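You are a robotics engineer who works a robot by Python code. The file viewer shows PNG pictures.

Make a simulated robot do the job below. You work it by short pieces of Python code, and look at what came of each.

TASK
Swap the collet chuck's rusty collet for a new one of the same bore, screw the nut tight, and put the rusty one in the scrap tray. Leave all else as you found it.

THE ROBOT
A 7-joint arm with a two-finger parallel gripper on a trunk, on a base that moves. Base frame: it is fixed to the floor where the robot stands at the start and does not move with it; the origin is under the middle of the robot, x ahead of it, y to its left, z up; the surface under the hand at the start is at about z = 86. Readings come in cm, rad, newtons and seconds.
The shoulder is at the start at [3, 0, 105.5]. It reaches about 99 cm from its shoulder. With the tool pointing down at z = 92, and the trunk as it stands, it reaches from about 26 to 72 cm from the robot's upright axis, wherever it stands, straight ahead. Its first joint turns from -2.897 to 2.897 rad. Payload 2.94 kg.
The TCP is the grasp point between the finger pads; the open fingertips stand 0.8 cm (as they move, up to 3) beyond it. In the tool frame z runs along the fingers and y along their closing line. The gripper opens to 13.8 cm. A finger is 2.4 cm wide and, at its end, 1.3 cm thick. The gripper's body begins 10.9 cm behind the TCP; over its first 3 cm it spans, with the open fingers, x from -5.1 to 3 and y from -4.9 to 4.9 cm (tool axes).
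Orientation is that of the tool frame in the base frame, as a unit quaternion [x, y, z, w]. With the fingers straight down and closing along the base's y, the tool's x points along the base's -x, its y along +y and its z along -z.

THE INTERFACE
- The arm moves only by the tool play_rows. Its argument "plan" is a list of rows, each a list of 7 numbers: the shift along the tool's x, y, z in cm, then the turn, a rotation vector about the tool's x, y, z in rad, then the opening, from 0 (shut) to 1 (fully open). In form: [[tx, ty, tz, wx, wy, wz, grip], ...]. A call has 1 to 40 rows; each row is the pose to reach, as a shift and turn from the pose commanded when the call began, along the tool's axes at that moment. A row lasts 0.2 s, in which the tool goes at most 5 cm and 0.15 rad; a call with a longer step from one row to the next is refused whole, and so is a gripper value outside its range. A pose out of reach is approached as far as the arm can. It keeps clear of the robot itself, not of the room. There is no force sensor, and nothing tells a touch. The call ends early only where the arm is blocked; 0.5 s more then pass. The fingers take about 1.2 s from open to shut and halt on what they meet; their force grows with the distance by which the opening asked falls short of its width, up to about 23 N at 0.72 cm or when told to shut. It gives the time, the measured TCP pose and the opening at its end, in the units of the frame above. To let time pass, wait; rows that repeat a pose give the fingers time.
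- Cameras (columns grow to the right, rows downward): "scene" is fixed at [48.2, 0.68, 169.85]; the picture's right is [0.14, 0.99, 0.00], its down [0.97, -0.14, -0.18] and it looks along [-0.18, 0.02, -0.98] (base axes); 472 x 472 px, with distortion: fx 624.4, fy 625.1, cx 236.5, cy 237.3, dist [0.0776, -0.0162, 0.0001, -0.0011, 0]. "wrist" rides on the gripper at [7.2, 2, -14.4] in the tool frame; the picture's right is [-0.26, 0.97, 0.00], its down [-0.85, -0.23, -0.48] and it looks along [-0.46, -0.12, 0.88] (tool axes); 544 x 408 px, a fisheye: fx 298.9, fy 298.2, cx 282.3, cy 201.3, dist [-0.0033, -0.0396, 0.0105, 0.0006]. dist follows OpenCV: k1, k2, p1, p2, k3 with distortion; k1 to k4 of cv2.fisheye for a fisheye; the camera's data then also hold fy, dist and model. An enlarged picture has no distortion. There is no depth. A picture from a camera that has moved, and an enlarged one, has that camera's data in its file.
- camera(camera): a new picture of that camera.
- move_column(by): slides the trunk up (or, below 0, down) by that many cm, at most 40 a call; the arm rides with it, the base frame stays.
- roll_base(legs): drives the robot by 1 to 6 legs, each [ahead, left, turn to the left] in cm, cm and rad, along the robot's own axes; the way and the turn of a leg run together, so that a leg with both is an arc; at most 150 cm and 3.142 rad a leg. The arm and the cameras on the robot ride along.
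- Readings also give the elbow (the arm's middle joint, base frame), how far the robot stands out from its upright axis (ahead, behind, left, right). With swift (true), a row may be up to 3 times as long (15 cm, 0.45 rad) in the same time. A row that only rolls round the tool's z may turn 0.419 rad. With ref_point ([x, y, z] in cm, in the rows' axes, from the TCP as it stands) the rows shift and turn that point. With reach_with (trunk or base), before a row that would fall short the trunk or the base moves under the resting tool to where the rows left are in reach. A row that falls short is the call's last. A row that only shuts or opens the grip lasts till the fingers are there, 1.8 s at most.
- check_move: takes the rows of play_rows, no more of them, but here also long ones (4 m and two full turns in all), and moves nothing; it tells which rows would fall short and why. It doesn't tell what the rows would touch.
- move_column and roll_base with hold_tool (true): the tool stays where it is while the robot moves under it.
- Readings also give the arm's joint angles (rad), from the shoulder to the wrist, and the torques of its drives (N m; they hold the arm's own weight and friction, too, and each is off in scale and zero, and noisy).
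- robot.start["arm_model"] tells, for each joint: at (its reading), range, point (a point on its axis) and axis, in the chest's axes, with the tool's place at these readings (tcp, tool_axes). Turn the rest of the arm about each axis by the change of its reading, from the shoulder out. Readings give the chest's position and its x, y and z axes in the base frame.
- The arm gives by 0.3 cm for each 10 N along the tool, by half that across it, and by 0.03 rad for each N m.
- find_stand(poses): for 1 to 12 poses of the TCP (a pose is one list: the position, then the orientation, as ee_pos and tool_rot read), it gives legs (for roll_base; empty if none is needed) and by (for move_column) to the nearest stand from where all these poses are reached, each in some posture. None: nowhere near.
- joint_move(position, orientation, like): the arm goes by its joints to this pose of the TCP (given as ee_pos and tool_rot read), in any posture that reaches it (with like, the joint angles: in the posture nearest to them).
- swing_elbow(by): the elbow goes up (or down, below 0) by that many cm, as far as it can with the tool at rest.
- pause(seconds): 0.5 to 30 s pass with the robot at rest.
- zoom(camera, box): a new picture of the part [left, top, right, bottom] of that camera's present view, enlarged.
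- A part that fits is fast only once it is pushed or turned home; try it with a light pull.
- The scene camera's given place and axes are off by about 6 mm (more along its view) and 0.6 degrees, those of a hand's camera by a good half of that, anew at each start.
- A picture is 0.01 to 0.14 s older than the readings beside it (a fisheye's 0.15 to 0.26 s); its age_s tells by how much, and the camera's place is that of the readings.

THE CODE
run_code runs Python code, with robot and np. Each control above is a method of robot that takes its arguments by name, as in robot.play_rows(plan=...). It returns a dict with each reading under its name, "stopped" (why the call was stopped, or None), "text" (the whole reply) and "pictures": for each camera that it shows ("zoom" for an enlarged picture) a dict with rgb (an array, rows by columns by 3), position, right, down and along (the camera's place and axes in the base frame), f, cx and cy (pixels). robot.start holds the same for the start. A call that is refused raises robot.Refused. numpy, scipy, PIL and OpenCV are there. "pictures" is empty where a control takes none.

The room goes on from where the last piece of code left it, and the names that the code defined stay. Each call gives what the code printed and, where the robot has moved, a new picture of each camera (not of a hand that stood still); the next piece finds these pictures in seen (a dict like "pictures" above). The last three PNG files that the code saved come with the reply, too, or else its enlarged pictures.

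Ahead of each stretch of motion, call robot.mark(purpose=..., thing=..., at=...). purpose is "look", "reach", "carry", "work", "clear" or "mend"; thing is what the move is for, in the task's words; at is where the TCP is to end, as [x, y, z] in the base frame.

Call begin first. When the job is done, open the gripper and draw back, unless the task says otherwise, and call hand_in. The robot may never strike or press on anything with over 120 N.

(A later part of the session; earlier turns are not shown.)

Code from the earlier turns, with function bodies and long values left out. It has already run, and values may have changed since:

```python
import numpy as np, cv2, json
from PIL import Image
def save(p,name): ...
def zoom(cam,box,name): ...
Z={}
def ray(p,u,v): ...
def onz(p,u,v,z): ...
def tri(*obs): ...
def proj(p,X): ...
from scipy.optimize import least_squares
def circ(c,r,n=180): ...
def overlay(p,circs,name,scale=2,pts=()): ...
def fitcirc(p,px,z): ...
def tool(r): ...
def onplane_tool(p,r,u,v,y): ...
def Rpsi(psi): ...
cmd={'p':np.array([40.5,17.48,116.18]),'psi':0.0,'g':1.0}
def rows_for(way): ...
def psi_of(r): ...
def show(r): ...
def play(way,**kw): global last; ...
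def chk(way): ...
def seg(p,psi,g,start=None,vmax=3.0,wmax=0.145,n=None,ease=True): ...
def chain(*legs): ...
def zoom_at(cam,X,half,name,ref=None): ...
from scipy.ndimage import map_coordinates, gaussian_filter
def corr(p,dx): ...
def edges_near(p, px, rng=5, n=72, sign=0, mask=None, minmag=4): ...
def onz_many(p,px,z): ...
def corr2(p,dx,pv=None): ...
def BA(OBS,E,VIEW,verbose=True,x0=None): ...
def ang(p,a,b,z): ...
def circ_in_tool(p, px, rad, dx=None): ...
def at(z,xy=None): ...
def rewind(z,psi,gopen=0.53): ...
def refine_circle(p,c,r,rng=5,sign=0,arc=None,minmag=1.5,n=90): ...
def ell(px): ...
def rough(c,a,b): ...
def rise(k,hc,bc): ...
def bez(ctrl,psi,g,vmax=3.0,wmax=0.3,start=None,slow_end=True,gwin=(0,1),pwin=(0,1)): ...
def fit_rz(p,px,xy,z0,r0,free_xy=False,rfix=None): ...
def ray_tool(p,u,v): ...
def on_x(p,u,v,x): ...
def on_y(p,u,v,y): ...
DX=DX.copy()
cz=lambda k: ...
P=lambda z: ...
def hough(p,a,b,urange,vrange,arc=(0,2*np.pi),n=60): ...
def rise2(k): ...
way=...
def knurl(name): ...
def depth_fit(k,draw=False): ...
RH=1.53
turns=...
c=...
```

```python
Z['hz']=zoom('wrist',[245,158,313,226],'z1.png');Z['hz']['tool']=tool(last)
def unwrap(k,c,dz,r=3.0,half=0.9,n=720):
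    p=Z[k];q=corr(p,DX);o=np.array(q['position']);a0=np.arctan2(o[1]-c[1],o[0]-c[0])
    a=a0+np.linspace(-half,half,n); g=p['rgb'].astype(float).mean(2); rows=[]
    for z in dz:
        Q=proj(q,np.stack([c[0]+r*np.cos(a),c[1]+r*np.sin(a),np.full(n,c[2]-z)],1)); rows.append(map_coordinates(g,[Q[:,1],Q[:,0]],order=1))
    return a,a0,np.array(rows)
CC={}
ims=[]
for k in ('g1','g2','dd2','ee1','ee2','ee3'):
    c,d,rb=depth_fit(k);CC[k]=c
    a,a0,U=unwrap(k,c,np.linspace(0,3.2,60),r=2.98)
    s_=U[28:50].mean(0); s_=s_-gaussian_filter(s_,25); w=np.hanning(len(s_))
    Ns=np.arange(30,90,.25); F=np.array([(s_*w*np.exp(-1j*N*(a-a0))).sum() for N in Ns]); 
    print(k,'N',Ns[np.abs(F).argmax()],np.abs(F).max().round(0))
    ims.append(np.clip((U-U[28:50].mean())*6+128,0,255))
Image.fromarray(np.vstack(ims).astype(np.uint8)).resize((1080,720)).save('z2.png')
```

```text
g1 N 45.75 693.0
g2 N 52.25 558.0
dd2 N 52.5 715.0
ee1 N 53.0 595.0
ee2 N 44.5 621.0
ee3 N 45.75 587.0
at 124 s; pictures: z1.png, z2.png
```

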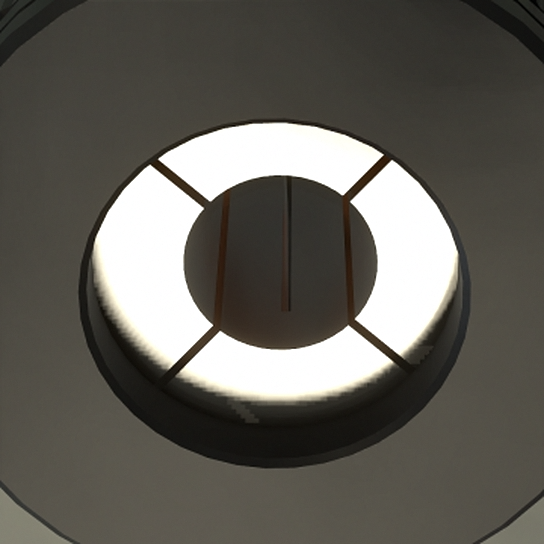

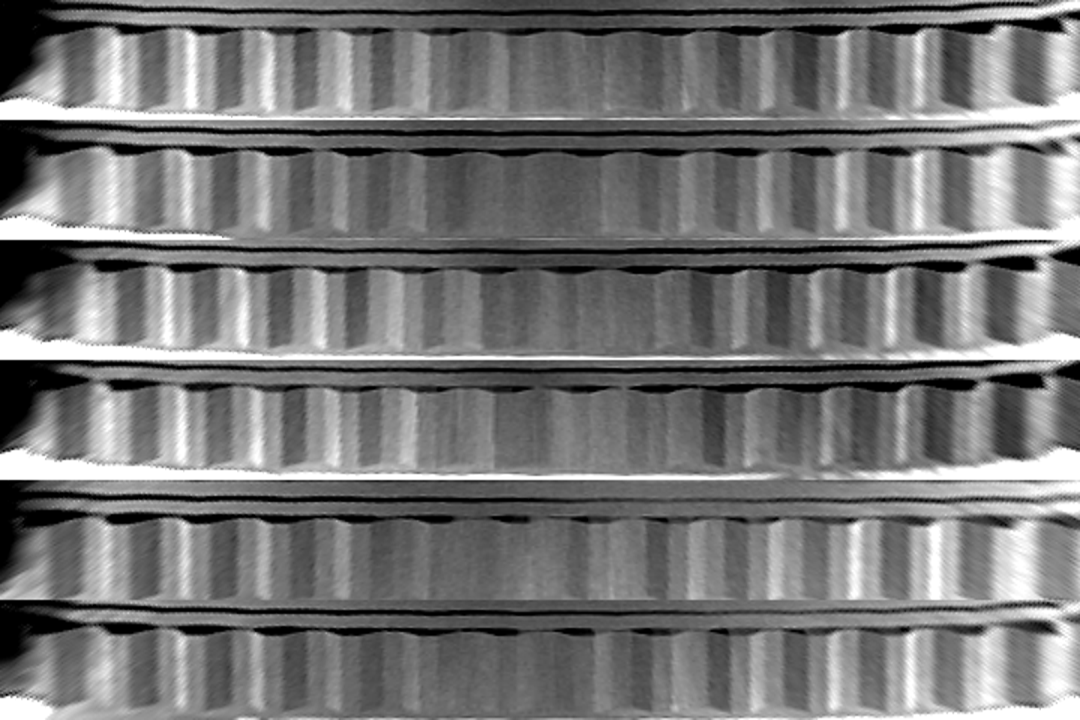

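```python
def depth2(k,hole,bore,name,rng=2,sign_h=1):
    p=Z[k];q=corr(p,DX)
    c=circ_in_tool(p,np.array(hole,float),1.58)[0]
    for _ in range(2):
        eh=refine_circle(q,c,1.58,rng=rng,sign=float(sign_h),minmag=1.5,n=120)
        c=least_squares(lambda x:np.linalg.norm(onz_many(q,eh,x[2])[:,:2]-x[:2],axis=1)-1.58,c,loss='soft_l1',f_scale=0.005).x
    eb=edges_near(p,bore,rng=3,minmag=1,n=120)
    sol=least_squares(lambda x:np.linalg.norm(onz_many(q,eb,x[0])[:,:2]-c[:2],axis=1)-x[1],[c[2]-.6,.8],loss='soft_l1',f_scale=0.02)
    overlay(q,[(c,1.58),((c[0],c[1],sol.x[0]),sol.x[1])],name)
    print(k,len(eh),c.round(2),'depth %.3f rb %.3f'%(c[2]-sol.x[0],sol.x[1]))
depth2('hz',[(79,300),(471,300),(275,468),(275,118)],rough((281,262),97,87),'z1.png',rng=2.5)
depth2('a1',[(221,371),(334,369),(277,318),(277,423)],rough((276,361),28.5,26),'z2.png',rng=1.5)
depth2('w_nut',[(118,356),(270,380),(185,303),(200,431)],[(165,345),(241,360),(200,321),(207,385),(175,327),(232,380),(230,333),(176,372)],'z3.png',rng=2)
```

```text
hz 120 [49.06  1.2  97.69] depth 0.683 rb 0.813
a1 120 [49.05  1.18 97.6 ] depth 0.628 rb 0.806
Traceback (most recent call last):
  File "code58", line 14, in <module>
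    depth2('w_nut',[(118,356),(270,380),(185,303),(200,431)],[(165,345),(241,360),(200,321),(207,385),(175,327),(232,380),(230,333),(176,372)],'z3.png',rng=2)
    ~~~~~~^^^^^^^^^^^^^^^^^^^^^^^^^^^^^^^^^^^^^^^^^^^^^^^^^^^^^^^^^^^^^^^^^^^^^^^^^^^^^^^^^^^^^^^^^^^^^^^^^^^^^^^^^^^^^^^^^^^^^^^^^^^^^^^^^^^^^^^^^^^^^^^^^^^^
  File "code58", line 7, in depth2
    c=least_squares(lambda x:np.linalg.norm(onz_many(q,eh,x[2])[:,:2]-x[:2],axis=1)-1.58,c,loss='soft_l1',f_scale=0.005).x
      ~~~~~~~~~~~~~^^^^^^^^^^^^^^^^^^^^^^^^^^^^^^^^^^^^^^^^^^^^^^^^^^^^^^^^^^^^^^^^^^^^^^^^^^^^^^^^^^^^^^^^^^^^^^^^^^^^^
  File "code58", line 7, in <lambda>
    c=least_squares(lambda x:np.linalg.norm(onz_many(q,eh,x[2])[:,:2]-x[:2],axis=1)-1.58,c,loss='soft_l1',f_scale=0.005).x
                                            ~~~~~~~~^^^^^^^^^^^
  File "code9", line 6, in onz_many
    d=((px[:,0]-p['cx'])/p['f'])[:,None]*np.array(p['right'])+((px[:,1]-p['cy'])/p['f'])[:,None]*np.array(p['down'])+np.array(p['along'])
        ~~^^^^^
IndexError: too many indices for array: array is 1-dimensional, but 2 were indexed
at 124 s; pictures: z1.png, z2.png
```

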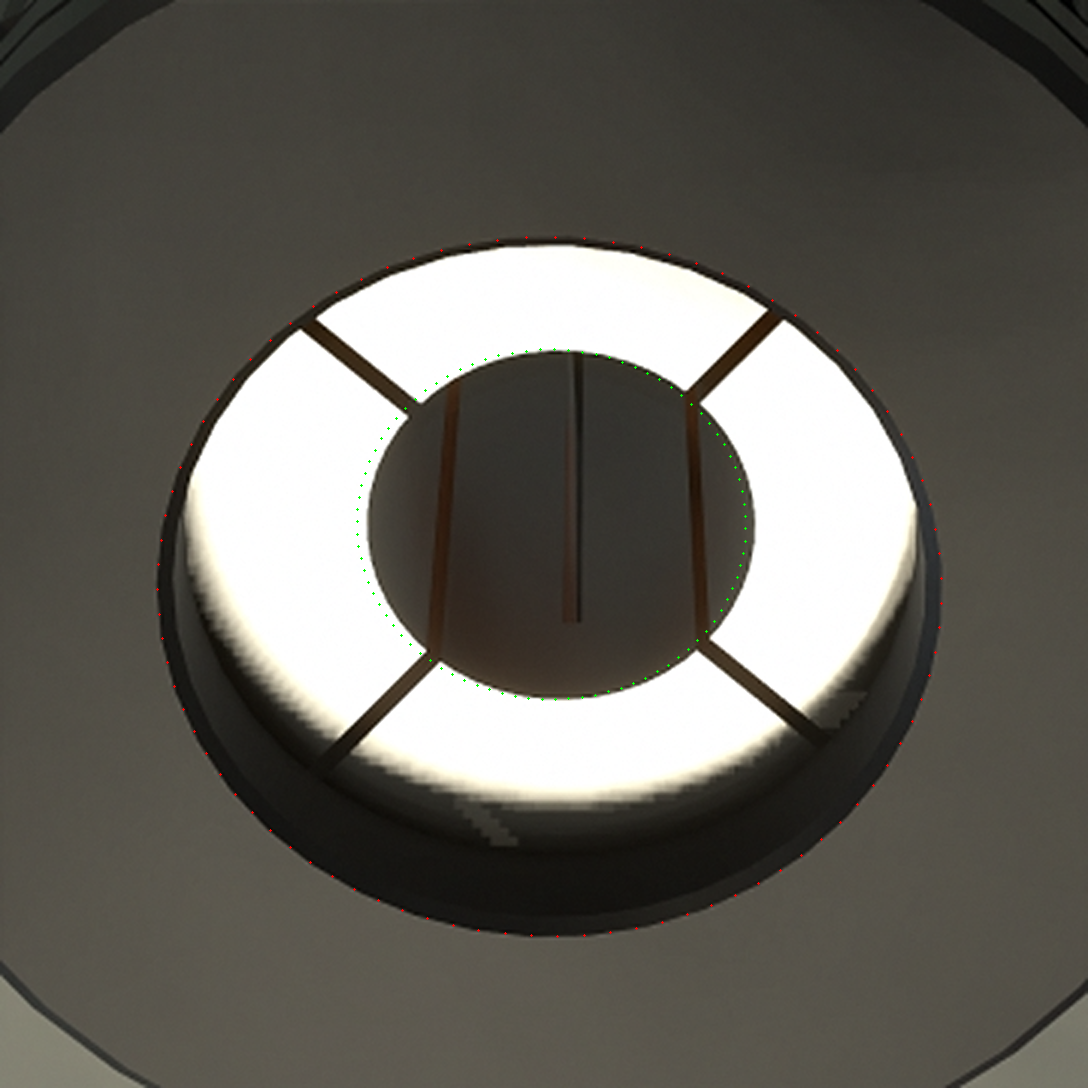

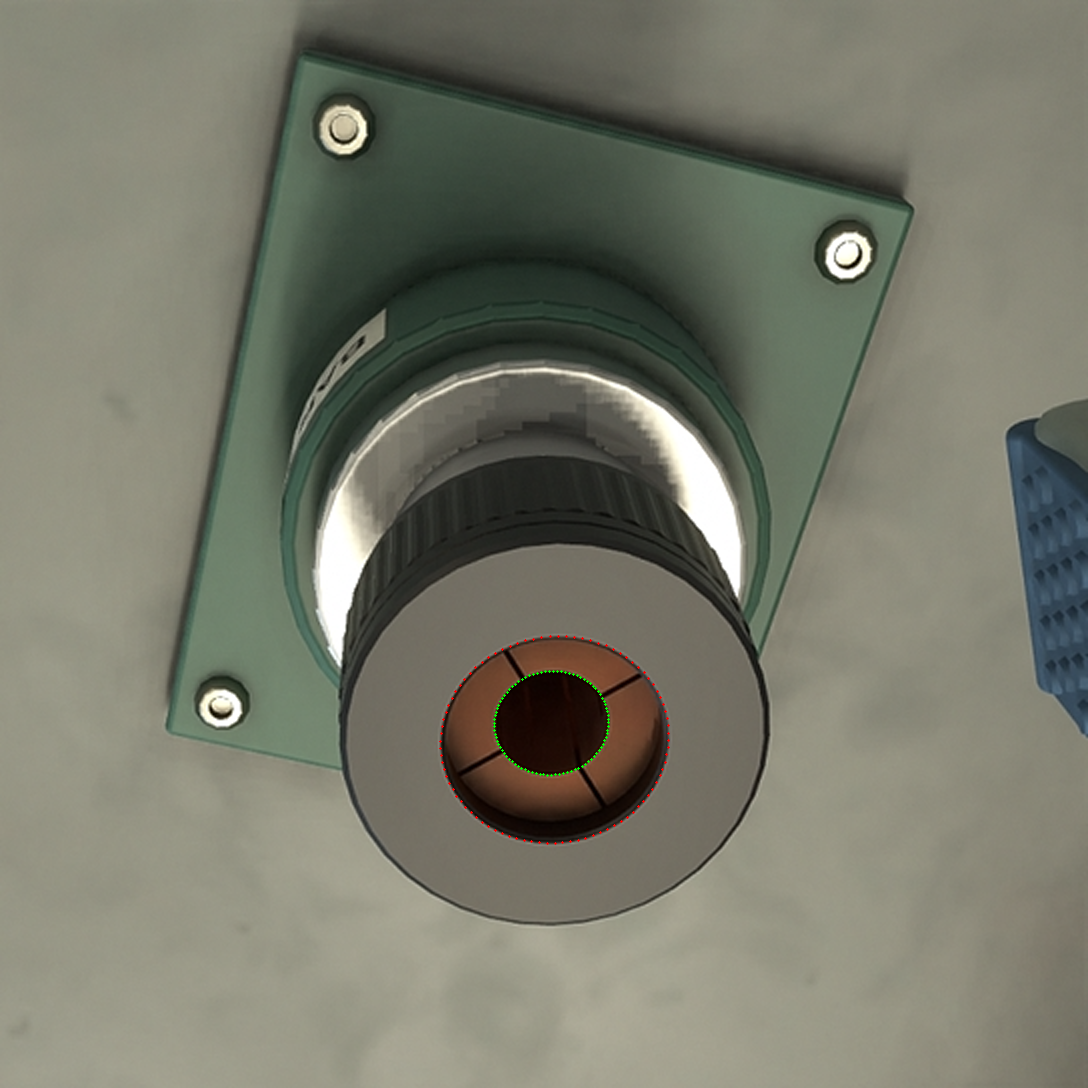

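```python
def lateral(k):
    p=Z[k]; q=corr(p,DX); c,d,rb=depth_fit(k)
    u,v=proj(q,c-[0,0,d])[0]
    eb=edges_near(p,rough((u,v),44.8,40.8),rng=4,minmag=1)
    o=np.array(q['position']); a=(o-c)[:2]; a/=np.linalg.norm(a); s_=np.array([-a[1],a[0]])
    sol=least_squares(lambda x:np.linalg.norm(onz_many(q,eb,x[0])[:,:2]-(c[:2]+x[2]*s_),axis=1)-x[1],[c[2]-d,.8,0],loss='soft_l1',f_scale=0.01)
    print(k,'cam dir',a.round(2),'side',s_.round(2),'depth %.3f lateral %.3f'%(c[2]-sol.x[0],sol.x[2]))
for k in turns: lateral(k)
```

```text
g1 cam dir [ 1.   -0.01] side [0.01 1.  ] depth 0.556 lateral -0.004
g2 cam dir [0.54 0.84] side [-0.84  0.54] depth 0.587 lateral 0.004
g3 cam dir [ 0.89 -0.47] side [0.47 0.89] depth 0.709 lateral 0.007
h1 cam dir [ 1.   -0.05] side [0.05 1.  ] depth 0.705 lateral 0.001
h2 cam dir [ 0.89 -0.46] side [0.46 0.89] depth 0.854 lateral 0.003
i1 cam dir [ 1.   -0.05] side [0.05 1.  ] depth 0.842 lateral -0.002
i2 cam dir [ 0.89 -0.46] side [0.46 0.89] depth 0.983 lateral 0.003
j1 cam dir [ 1.   -0.05] side [0.05 1.  ] depth 0.982 lateral 0.002
j2 cam dir [ 0.89 -0.46] side [0.46 0.89] depth 1.116 lateral 0.003
k1 cam dir [ 1.   -0.06] side [0.06 1.  ] depth 1.126 lateral 0.002
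aa1 cam dir [ 0.89 -0.46] side [0.46 0.89] depth 1.270 lateral 0.009
aa2 cam dir [ 1.   -0.05] side [0.05 1.  ] depth 1.092 lateral 0.023
bb1 cam dir [ 0.89 -0.46] side [0.46 0.89] depth 1.071 lateral 0.045
bb2 cam dir [ 1.   -0.06] side [0.06 1.  ] depth 0.954 lateral 0.022
cc1 cam dir [ 0.89 -0.46] side [0.46 0.89] depth 0.941 lateral 0.045
cc2 cam dir [ 1.   -0.05] side [0.05 1.  ] depth 0.793 lateral 0.022
dd1 cam dir [ 0.89 -0.47] side [0.47 0.89] depth 0.787 lateral 0.046
dd2 cam dir [ 1.   -0.06] side [0.06 1.  ] depth 0.673 lateral 0.024
ee1 cam dir [ 1.   -0.09] side [0.09 1.  ] depth 0.654 lateral 0.027
ee2 cam dir [-0.29  0.96] side [-0.96 -0.29] depth 0.651 lateral -0.036
ee3 cam dir [-0.05  1.  ] side [-1.   -0.05] depth 0.607 lateral -0.038
at 124 s; pictures: none, as the robot has not moved
```

```python
robot.mark(purpose='clear',thing='nut',at=[40.5,17.48,116.18])
r=play([(cmd['p'].copy(),cmd['psi'],0.58)])
Z['ff1'],_=zoom_at('wrist',at(97),80,'z1.png')
way=bez([(48.86,1.65,107),(47,5,111),(40.5,17.48,116.18)],0.0,1.0,vmax=3.5,pwin=(.15,1),gwin=(.1,.9))
r=play(way+[way[-1]])
Z['end_nut']=zoom('wrist',[155,160,235,240],'z1.png');Z['end_nut']['tool']=tool(last)
Z['end_s']=zoom('scene',[180,290,320,430],'z2.png')
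Z['end_all']=zoom('wrist',[120,150,390,330],'z3.png')
```

```text
t 124.4 stop None pos [48.91, 1.7, 98.14] psi 1.25 tilt [0.0007 0.0044] gap 8.04 | cmd [48.86  1.65 98.17] 1.25 
  q [0.045, 0.288, 0.094, 1.778, -0.026, 1.075, 1.311] tau [-0.53, -11.75, 0.44, -7.16, 0.05, 0.0, 0.01] chest [-0.0, -0.04, 105.4]
Traceback (most recent call last):
  File "code60", line 6, in <module>
    r=play(way+[way[-1]])
  File "code6", line 18, in play
    r=robot.play_rows(plan=rows_for(way),**kw)
Refused: row 3 steps farther than a row can; nothing moved
at 124 s; pictures: scene, wrist, z1.png
```

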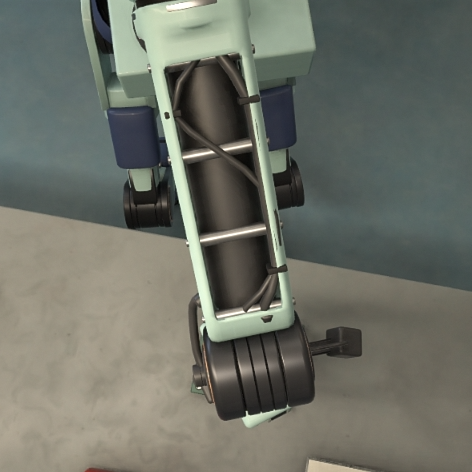

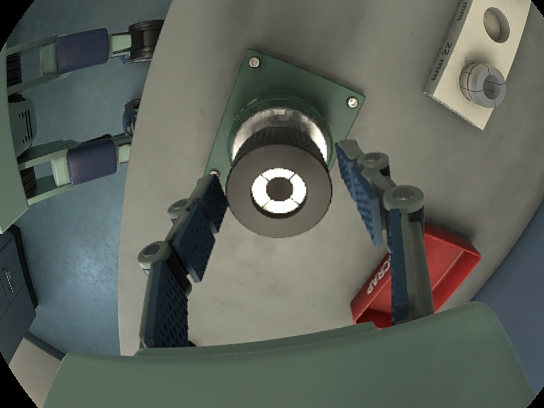

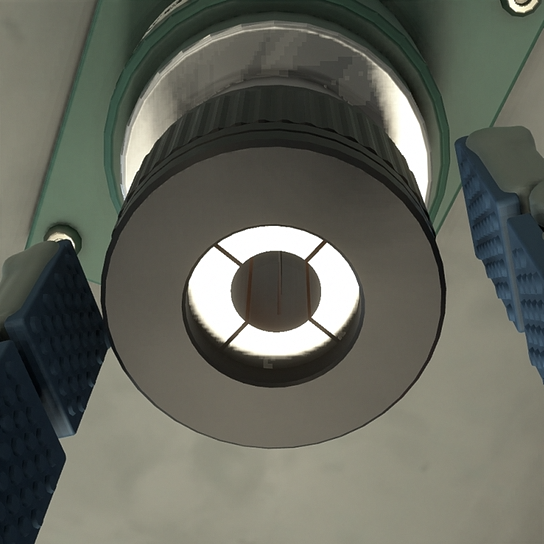

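```python
way=bez([(48.86,1.65,107),(47,5,111),(40.5,17.48,116.18)],0.0,1.0,vmax=3.5,wmax=0.145,pwin=(.1,1),gwin=(.1,.9))
r=play(way+[way[-1]])
Z['end_nut']=zoom('wrist',[155,160,235,240],'z1.png');Z['end_nut']['tool']=tool(last)
Z['end_s']=zoom('scene',[180,290,320,430],'z2.png')
Z['end_all']=zoom('wrist',[120,150,390,330],'z3.png')
```

```text
t 127.2 stop None pos [40.45, 17.35, 116.11] psi 0.002 tilt [ 0.004 -0.006] gap 13.73 | cmd [ 40.5   17.48 116.18] 0.0 
  q [-0.119, 0.084, 0.349, 1.525, -0.035, 1.536, 0.469] tau [0.06, -8.07, 0.38, -7.72, 0.03, 0.06, 0.03] chest [-0.01, -0.04, 105.39]
at 127 s; pictures: scene, wrist, z1.png, z2.png, z3.png
```

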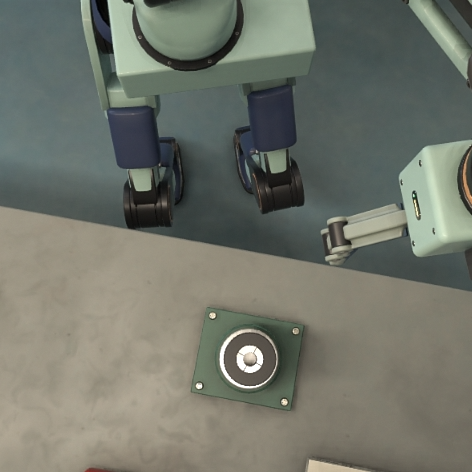

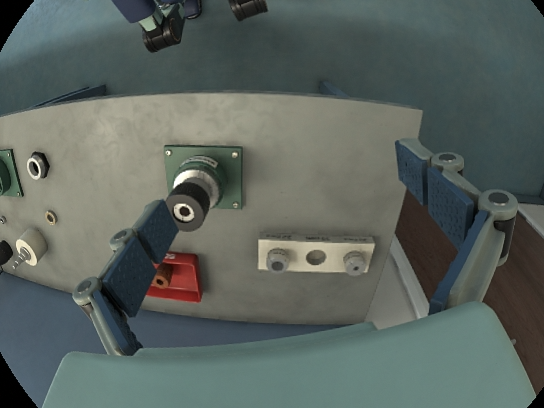

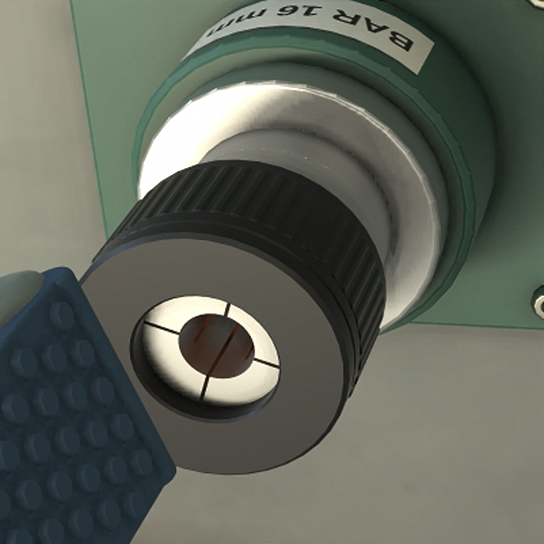

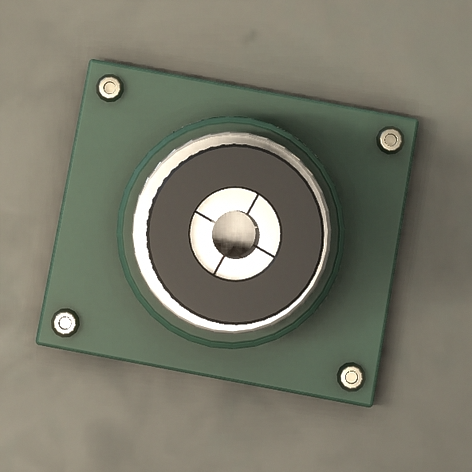

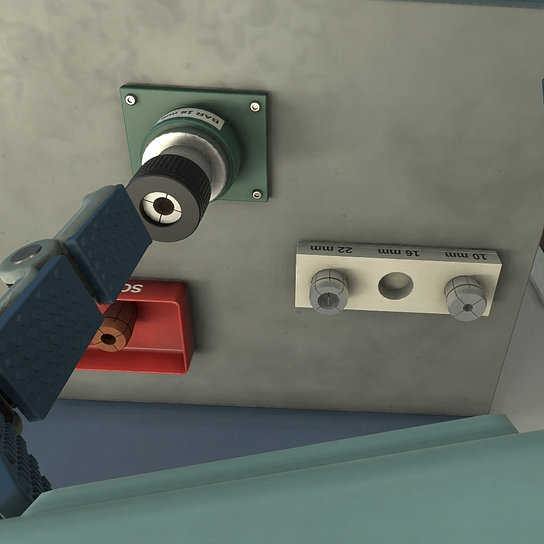

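```python
def gimg(p):
    g=gaussian_filter(p['rgb'].astype(np.float32).mean(2),1.0); return g
def shift(a,b,box,mask=None):
    l,t,r_,bt=box; Y,Xx=np.mgrid[t:bt,l:r_]
    A=a[t:bt,l:r_]; m=np.ones_like(A,bool) if mask is None else mask(Xx,Y)
    def f(x):
        B=map_coordinates(b,[Y[m]+x[1],Xx[m]+x[0]],order=1); return (x[2]*B+x[3]-A[m])
    return least_squares(f,[10,-8,1,0],loss='soft_l1',f_scale=3).x[:2].round(2)
a=np.log(gimg(Z['w_nut'])+10)*50;b=np.log(gimg(Z['end_nut'])+10)*50
print('label (z~89)',shift(a,b,(250,20,430,80)))
print('flange rim (z~91.4)',shift(a,b,(200,80,330,112)),shift(a,b,(390,170,450,300)))
print('nut bottom edge (z~94.7)',shift(a,b,(150,160,330,205)))
print('nut top far edge (z~97.9)',shift(a,b,(190,420,335,495)))
print('nut top near edge',shift(a,b,(110,228,320,310),mask=lambda x,y:y<285+0*x))
D=np.abs(Z['s1']['rgb'].astype(int)-Z['end_s']['rgb'].astype(int)).clip(0,60)*4
Image.fromarray(D.astype(np.uint8)).save('z1.png')
M=np.float32([[1,0,-10.5],[0,1,8.5]])
Image.fromarray(np.dstack([Z['w_nut']['rgb'][...,1]]+[cv2.warpAffine(Z['end_nut']['rgb'],M,(544,544))[...,1]]*2)).resize((1088,1088)).save('z2.png')
```

```text
label (z~89) [10. -8.]
flange rim (z~91.4) [10.97 -8.58] [10.99 -8.29]
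nut bottom edge (z~94.7) [ 9.53 -8.72]
nut top far edge (z~97.9) [11.52 -8.62]
nut top near edge [10.8  -8.51]
at 127 s; pictures: z1.png, z2.png
```

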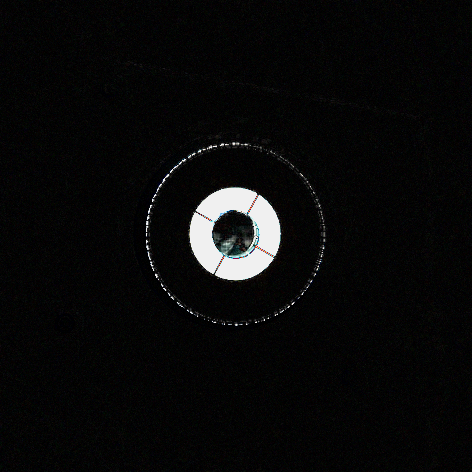

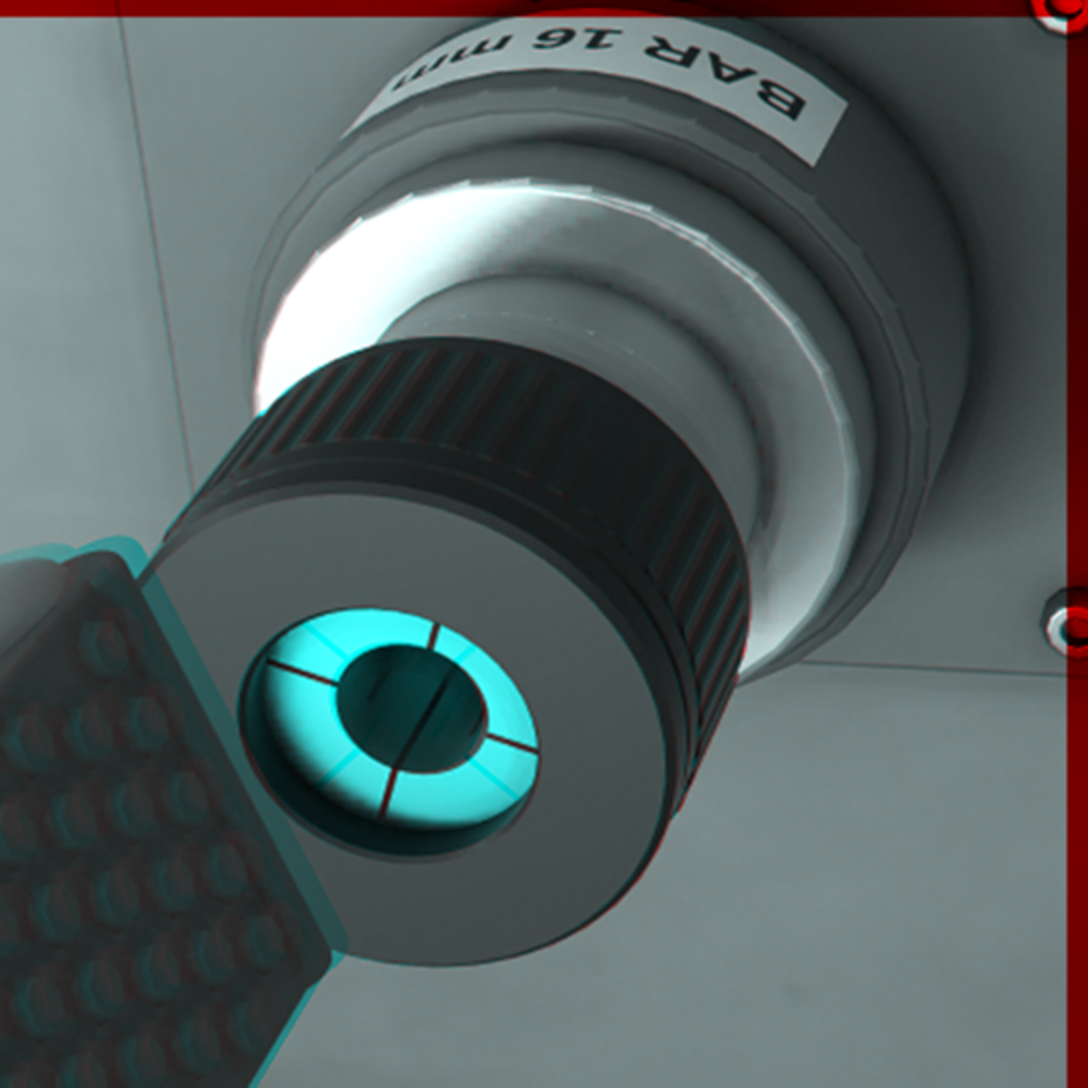

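Request:
hand_in()

```text
Handed in.
```

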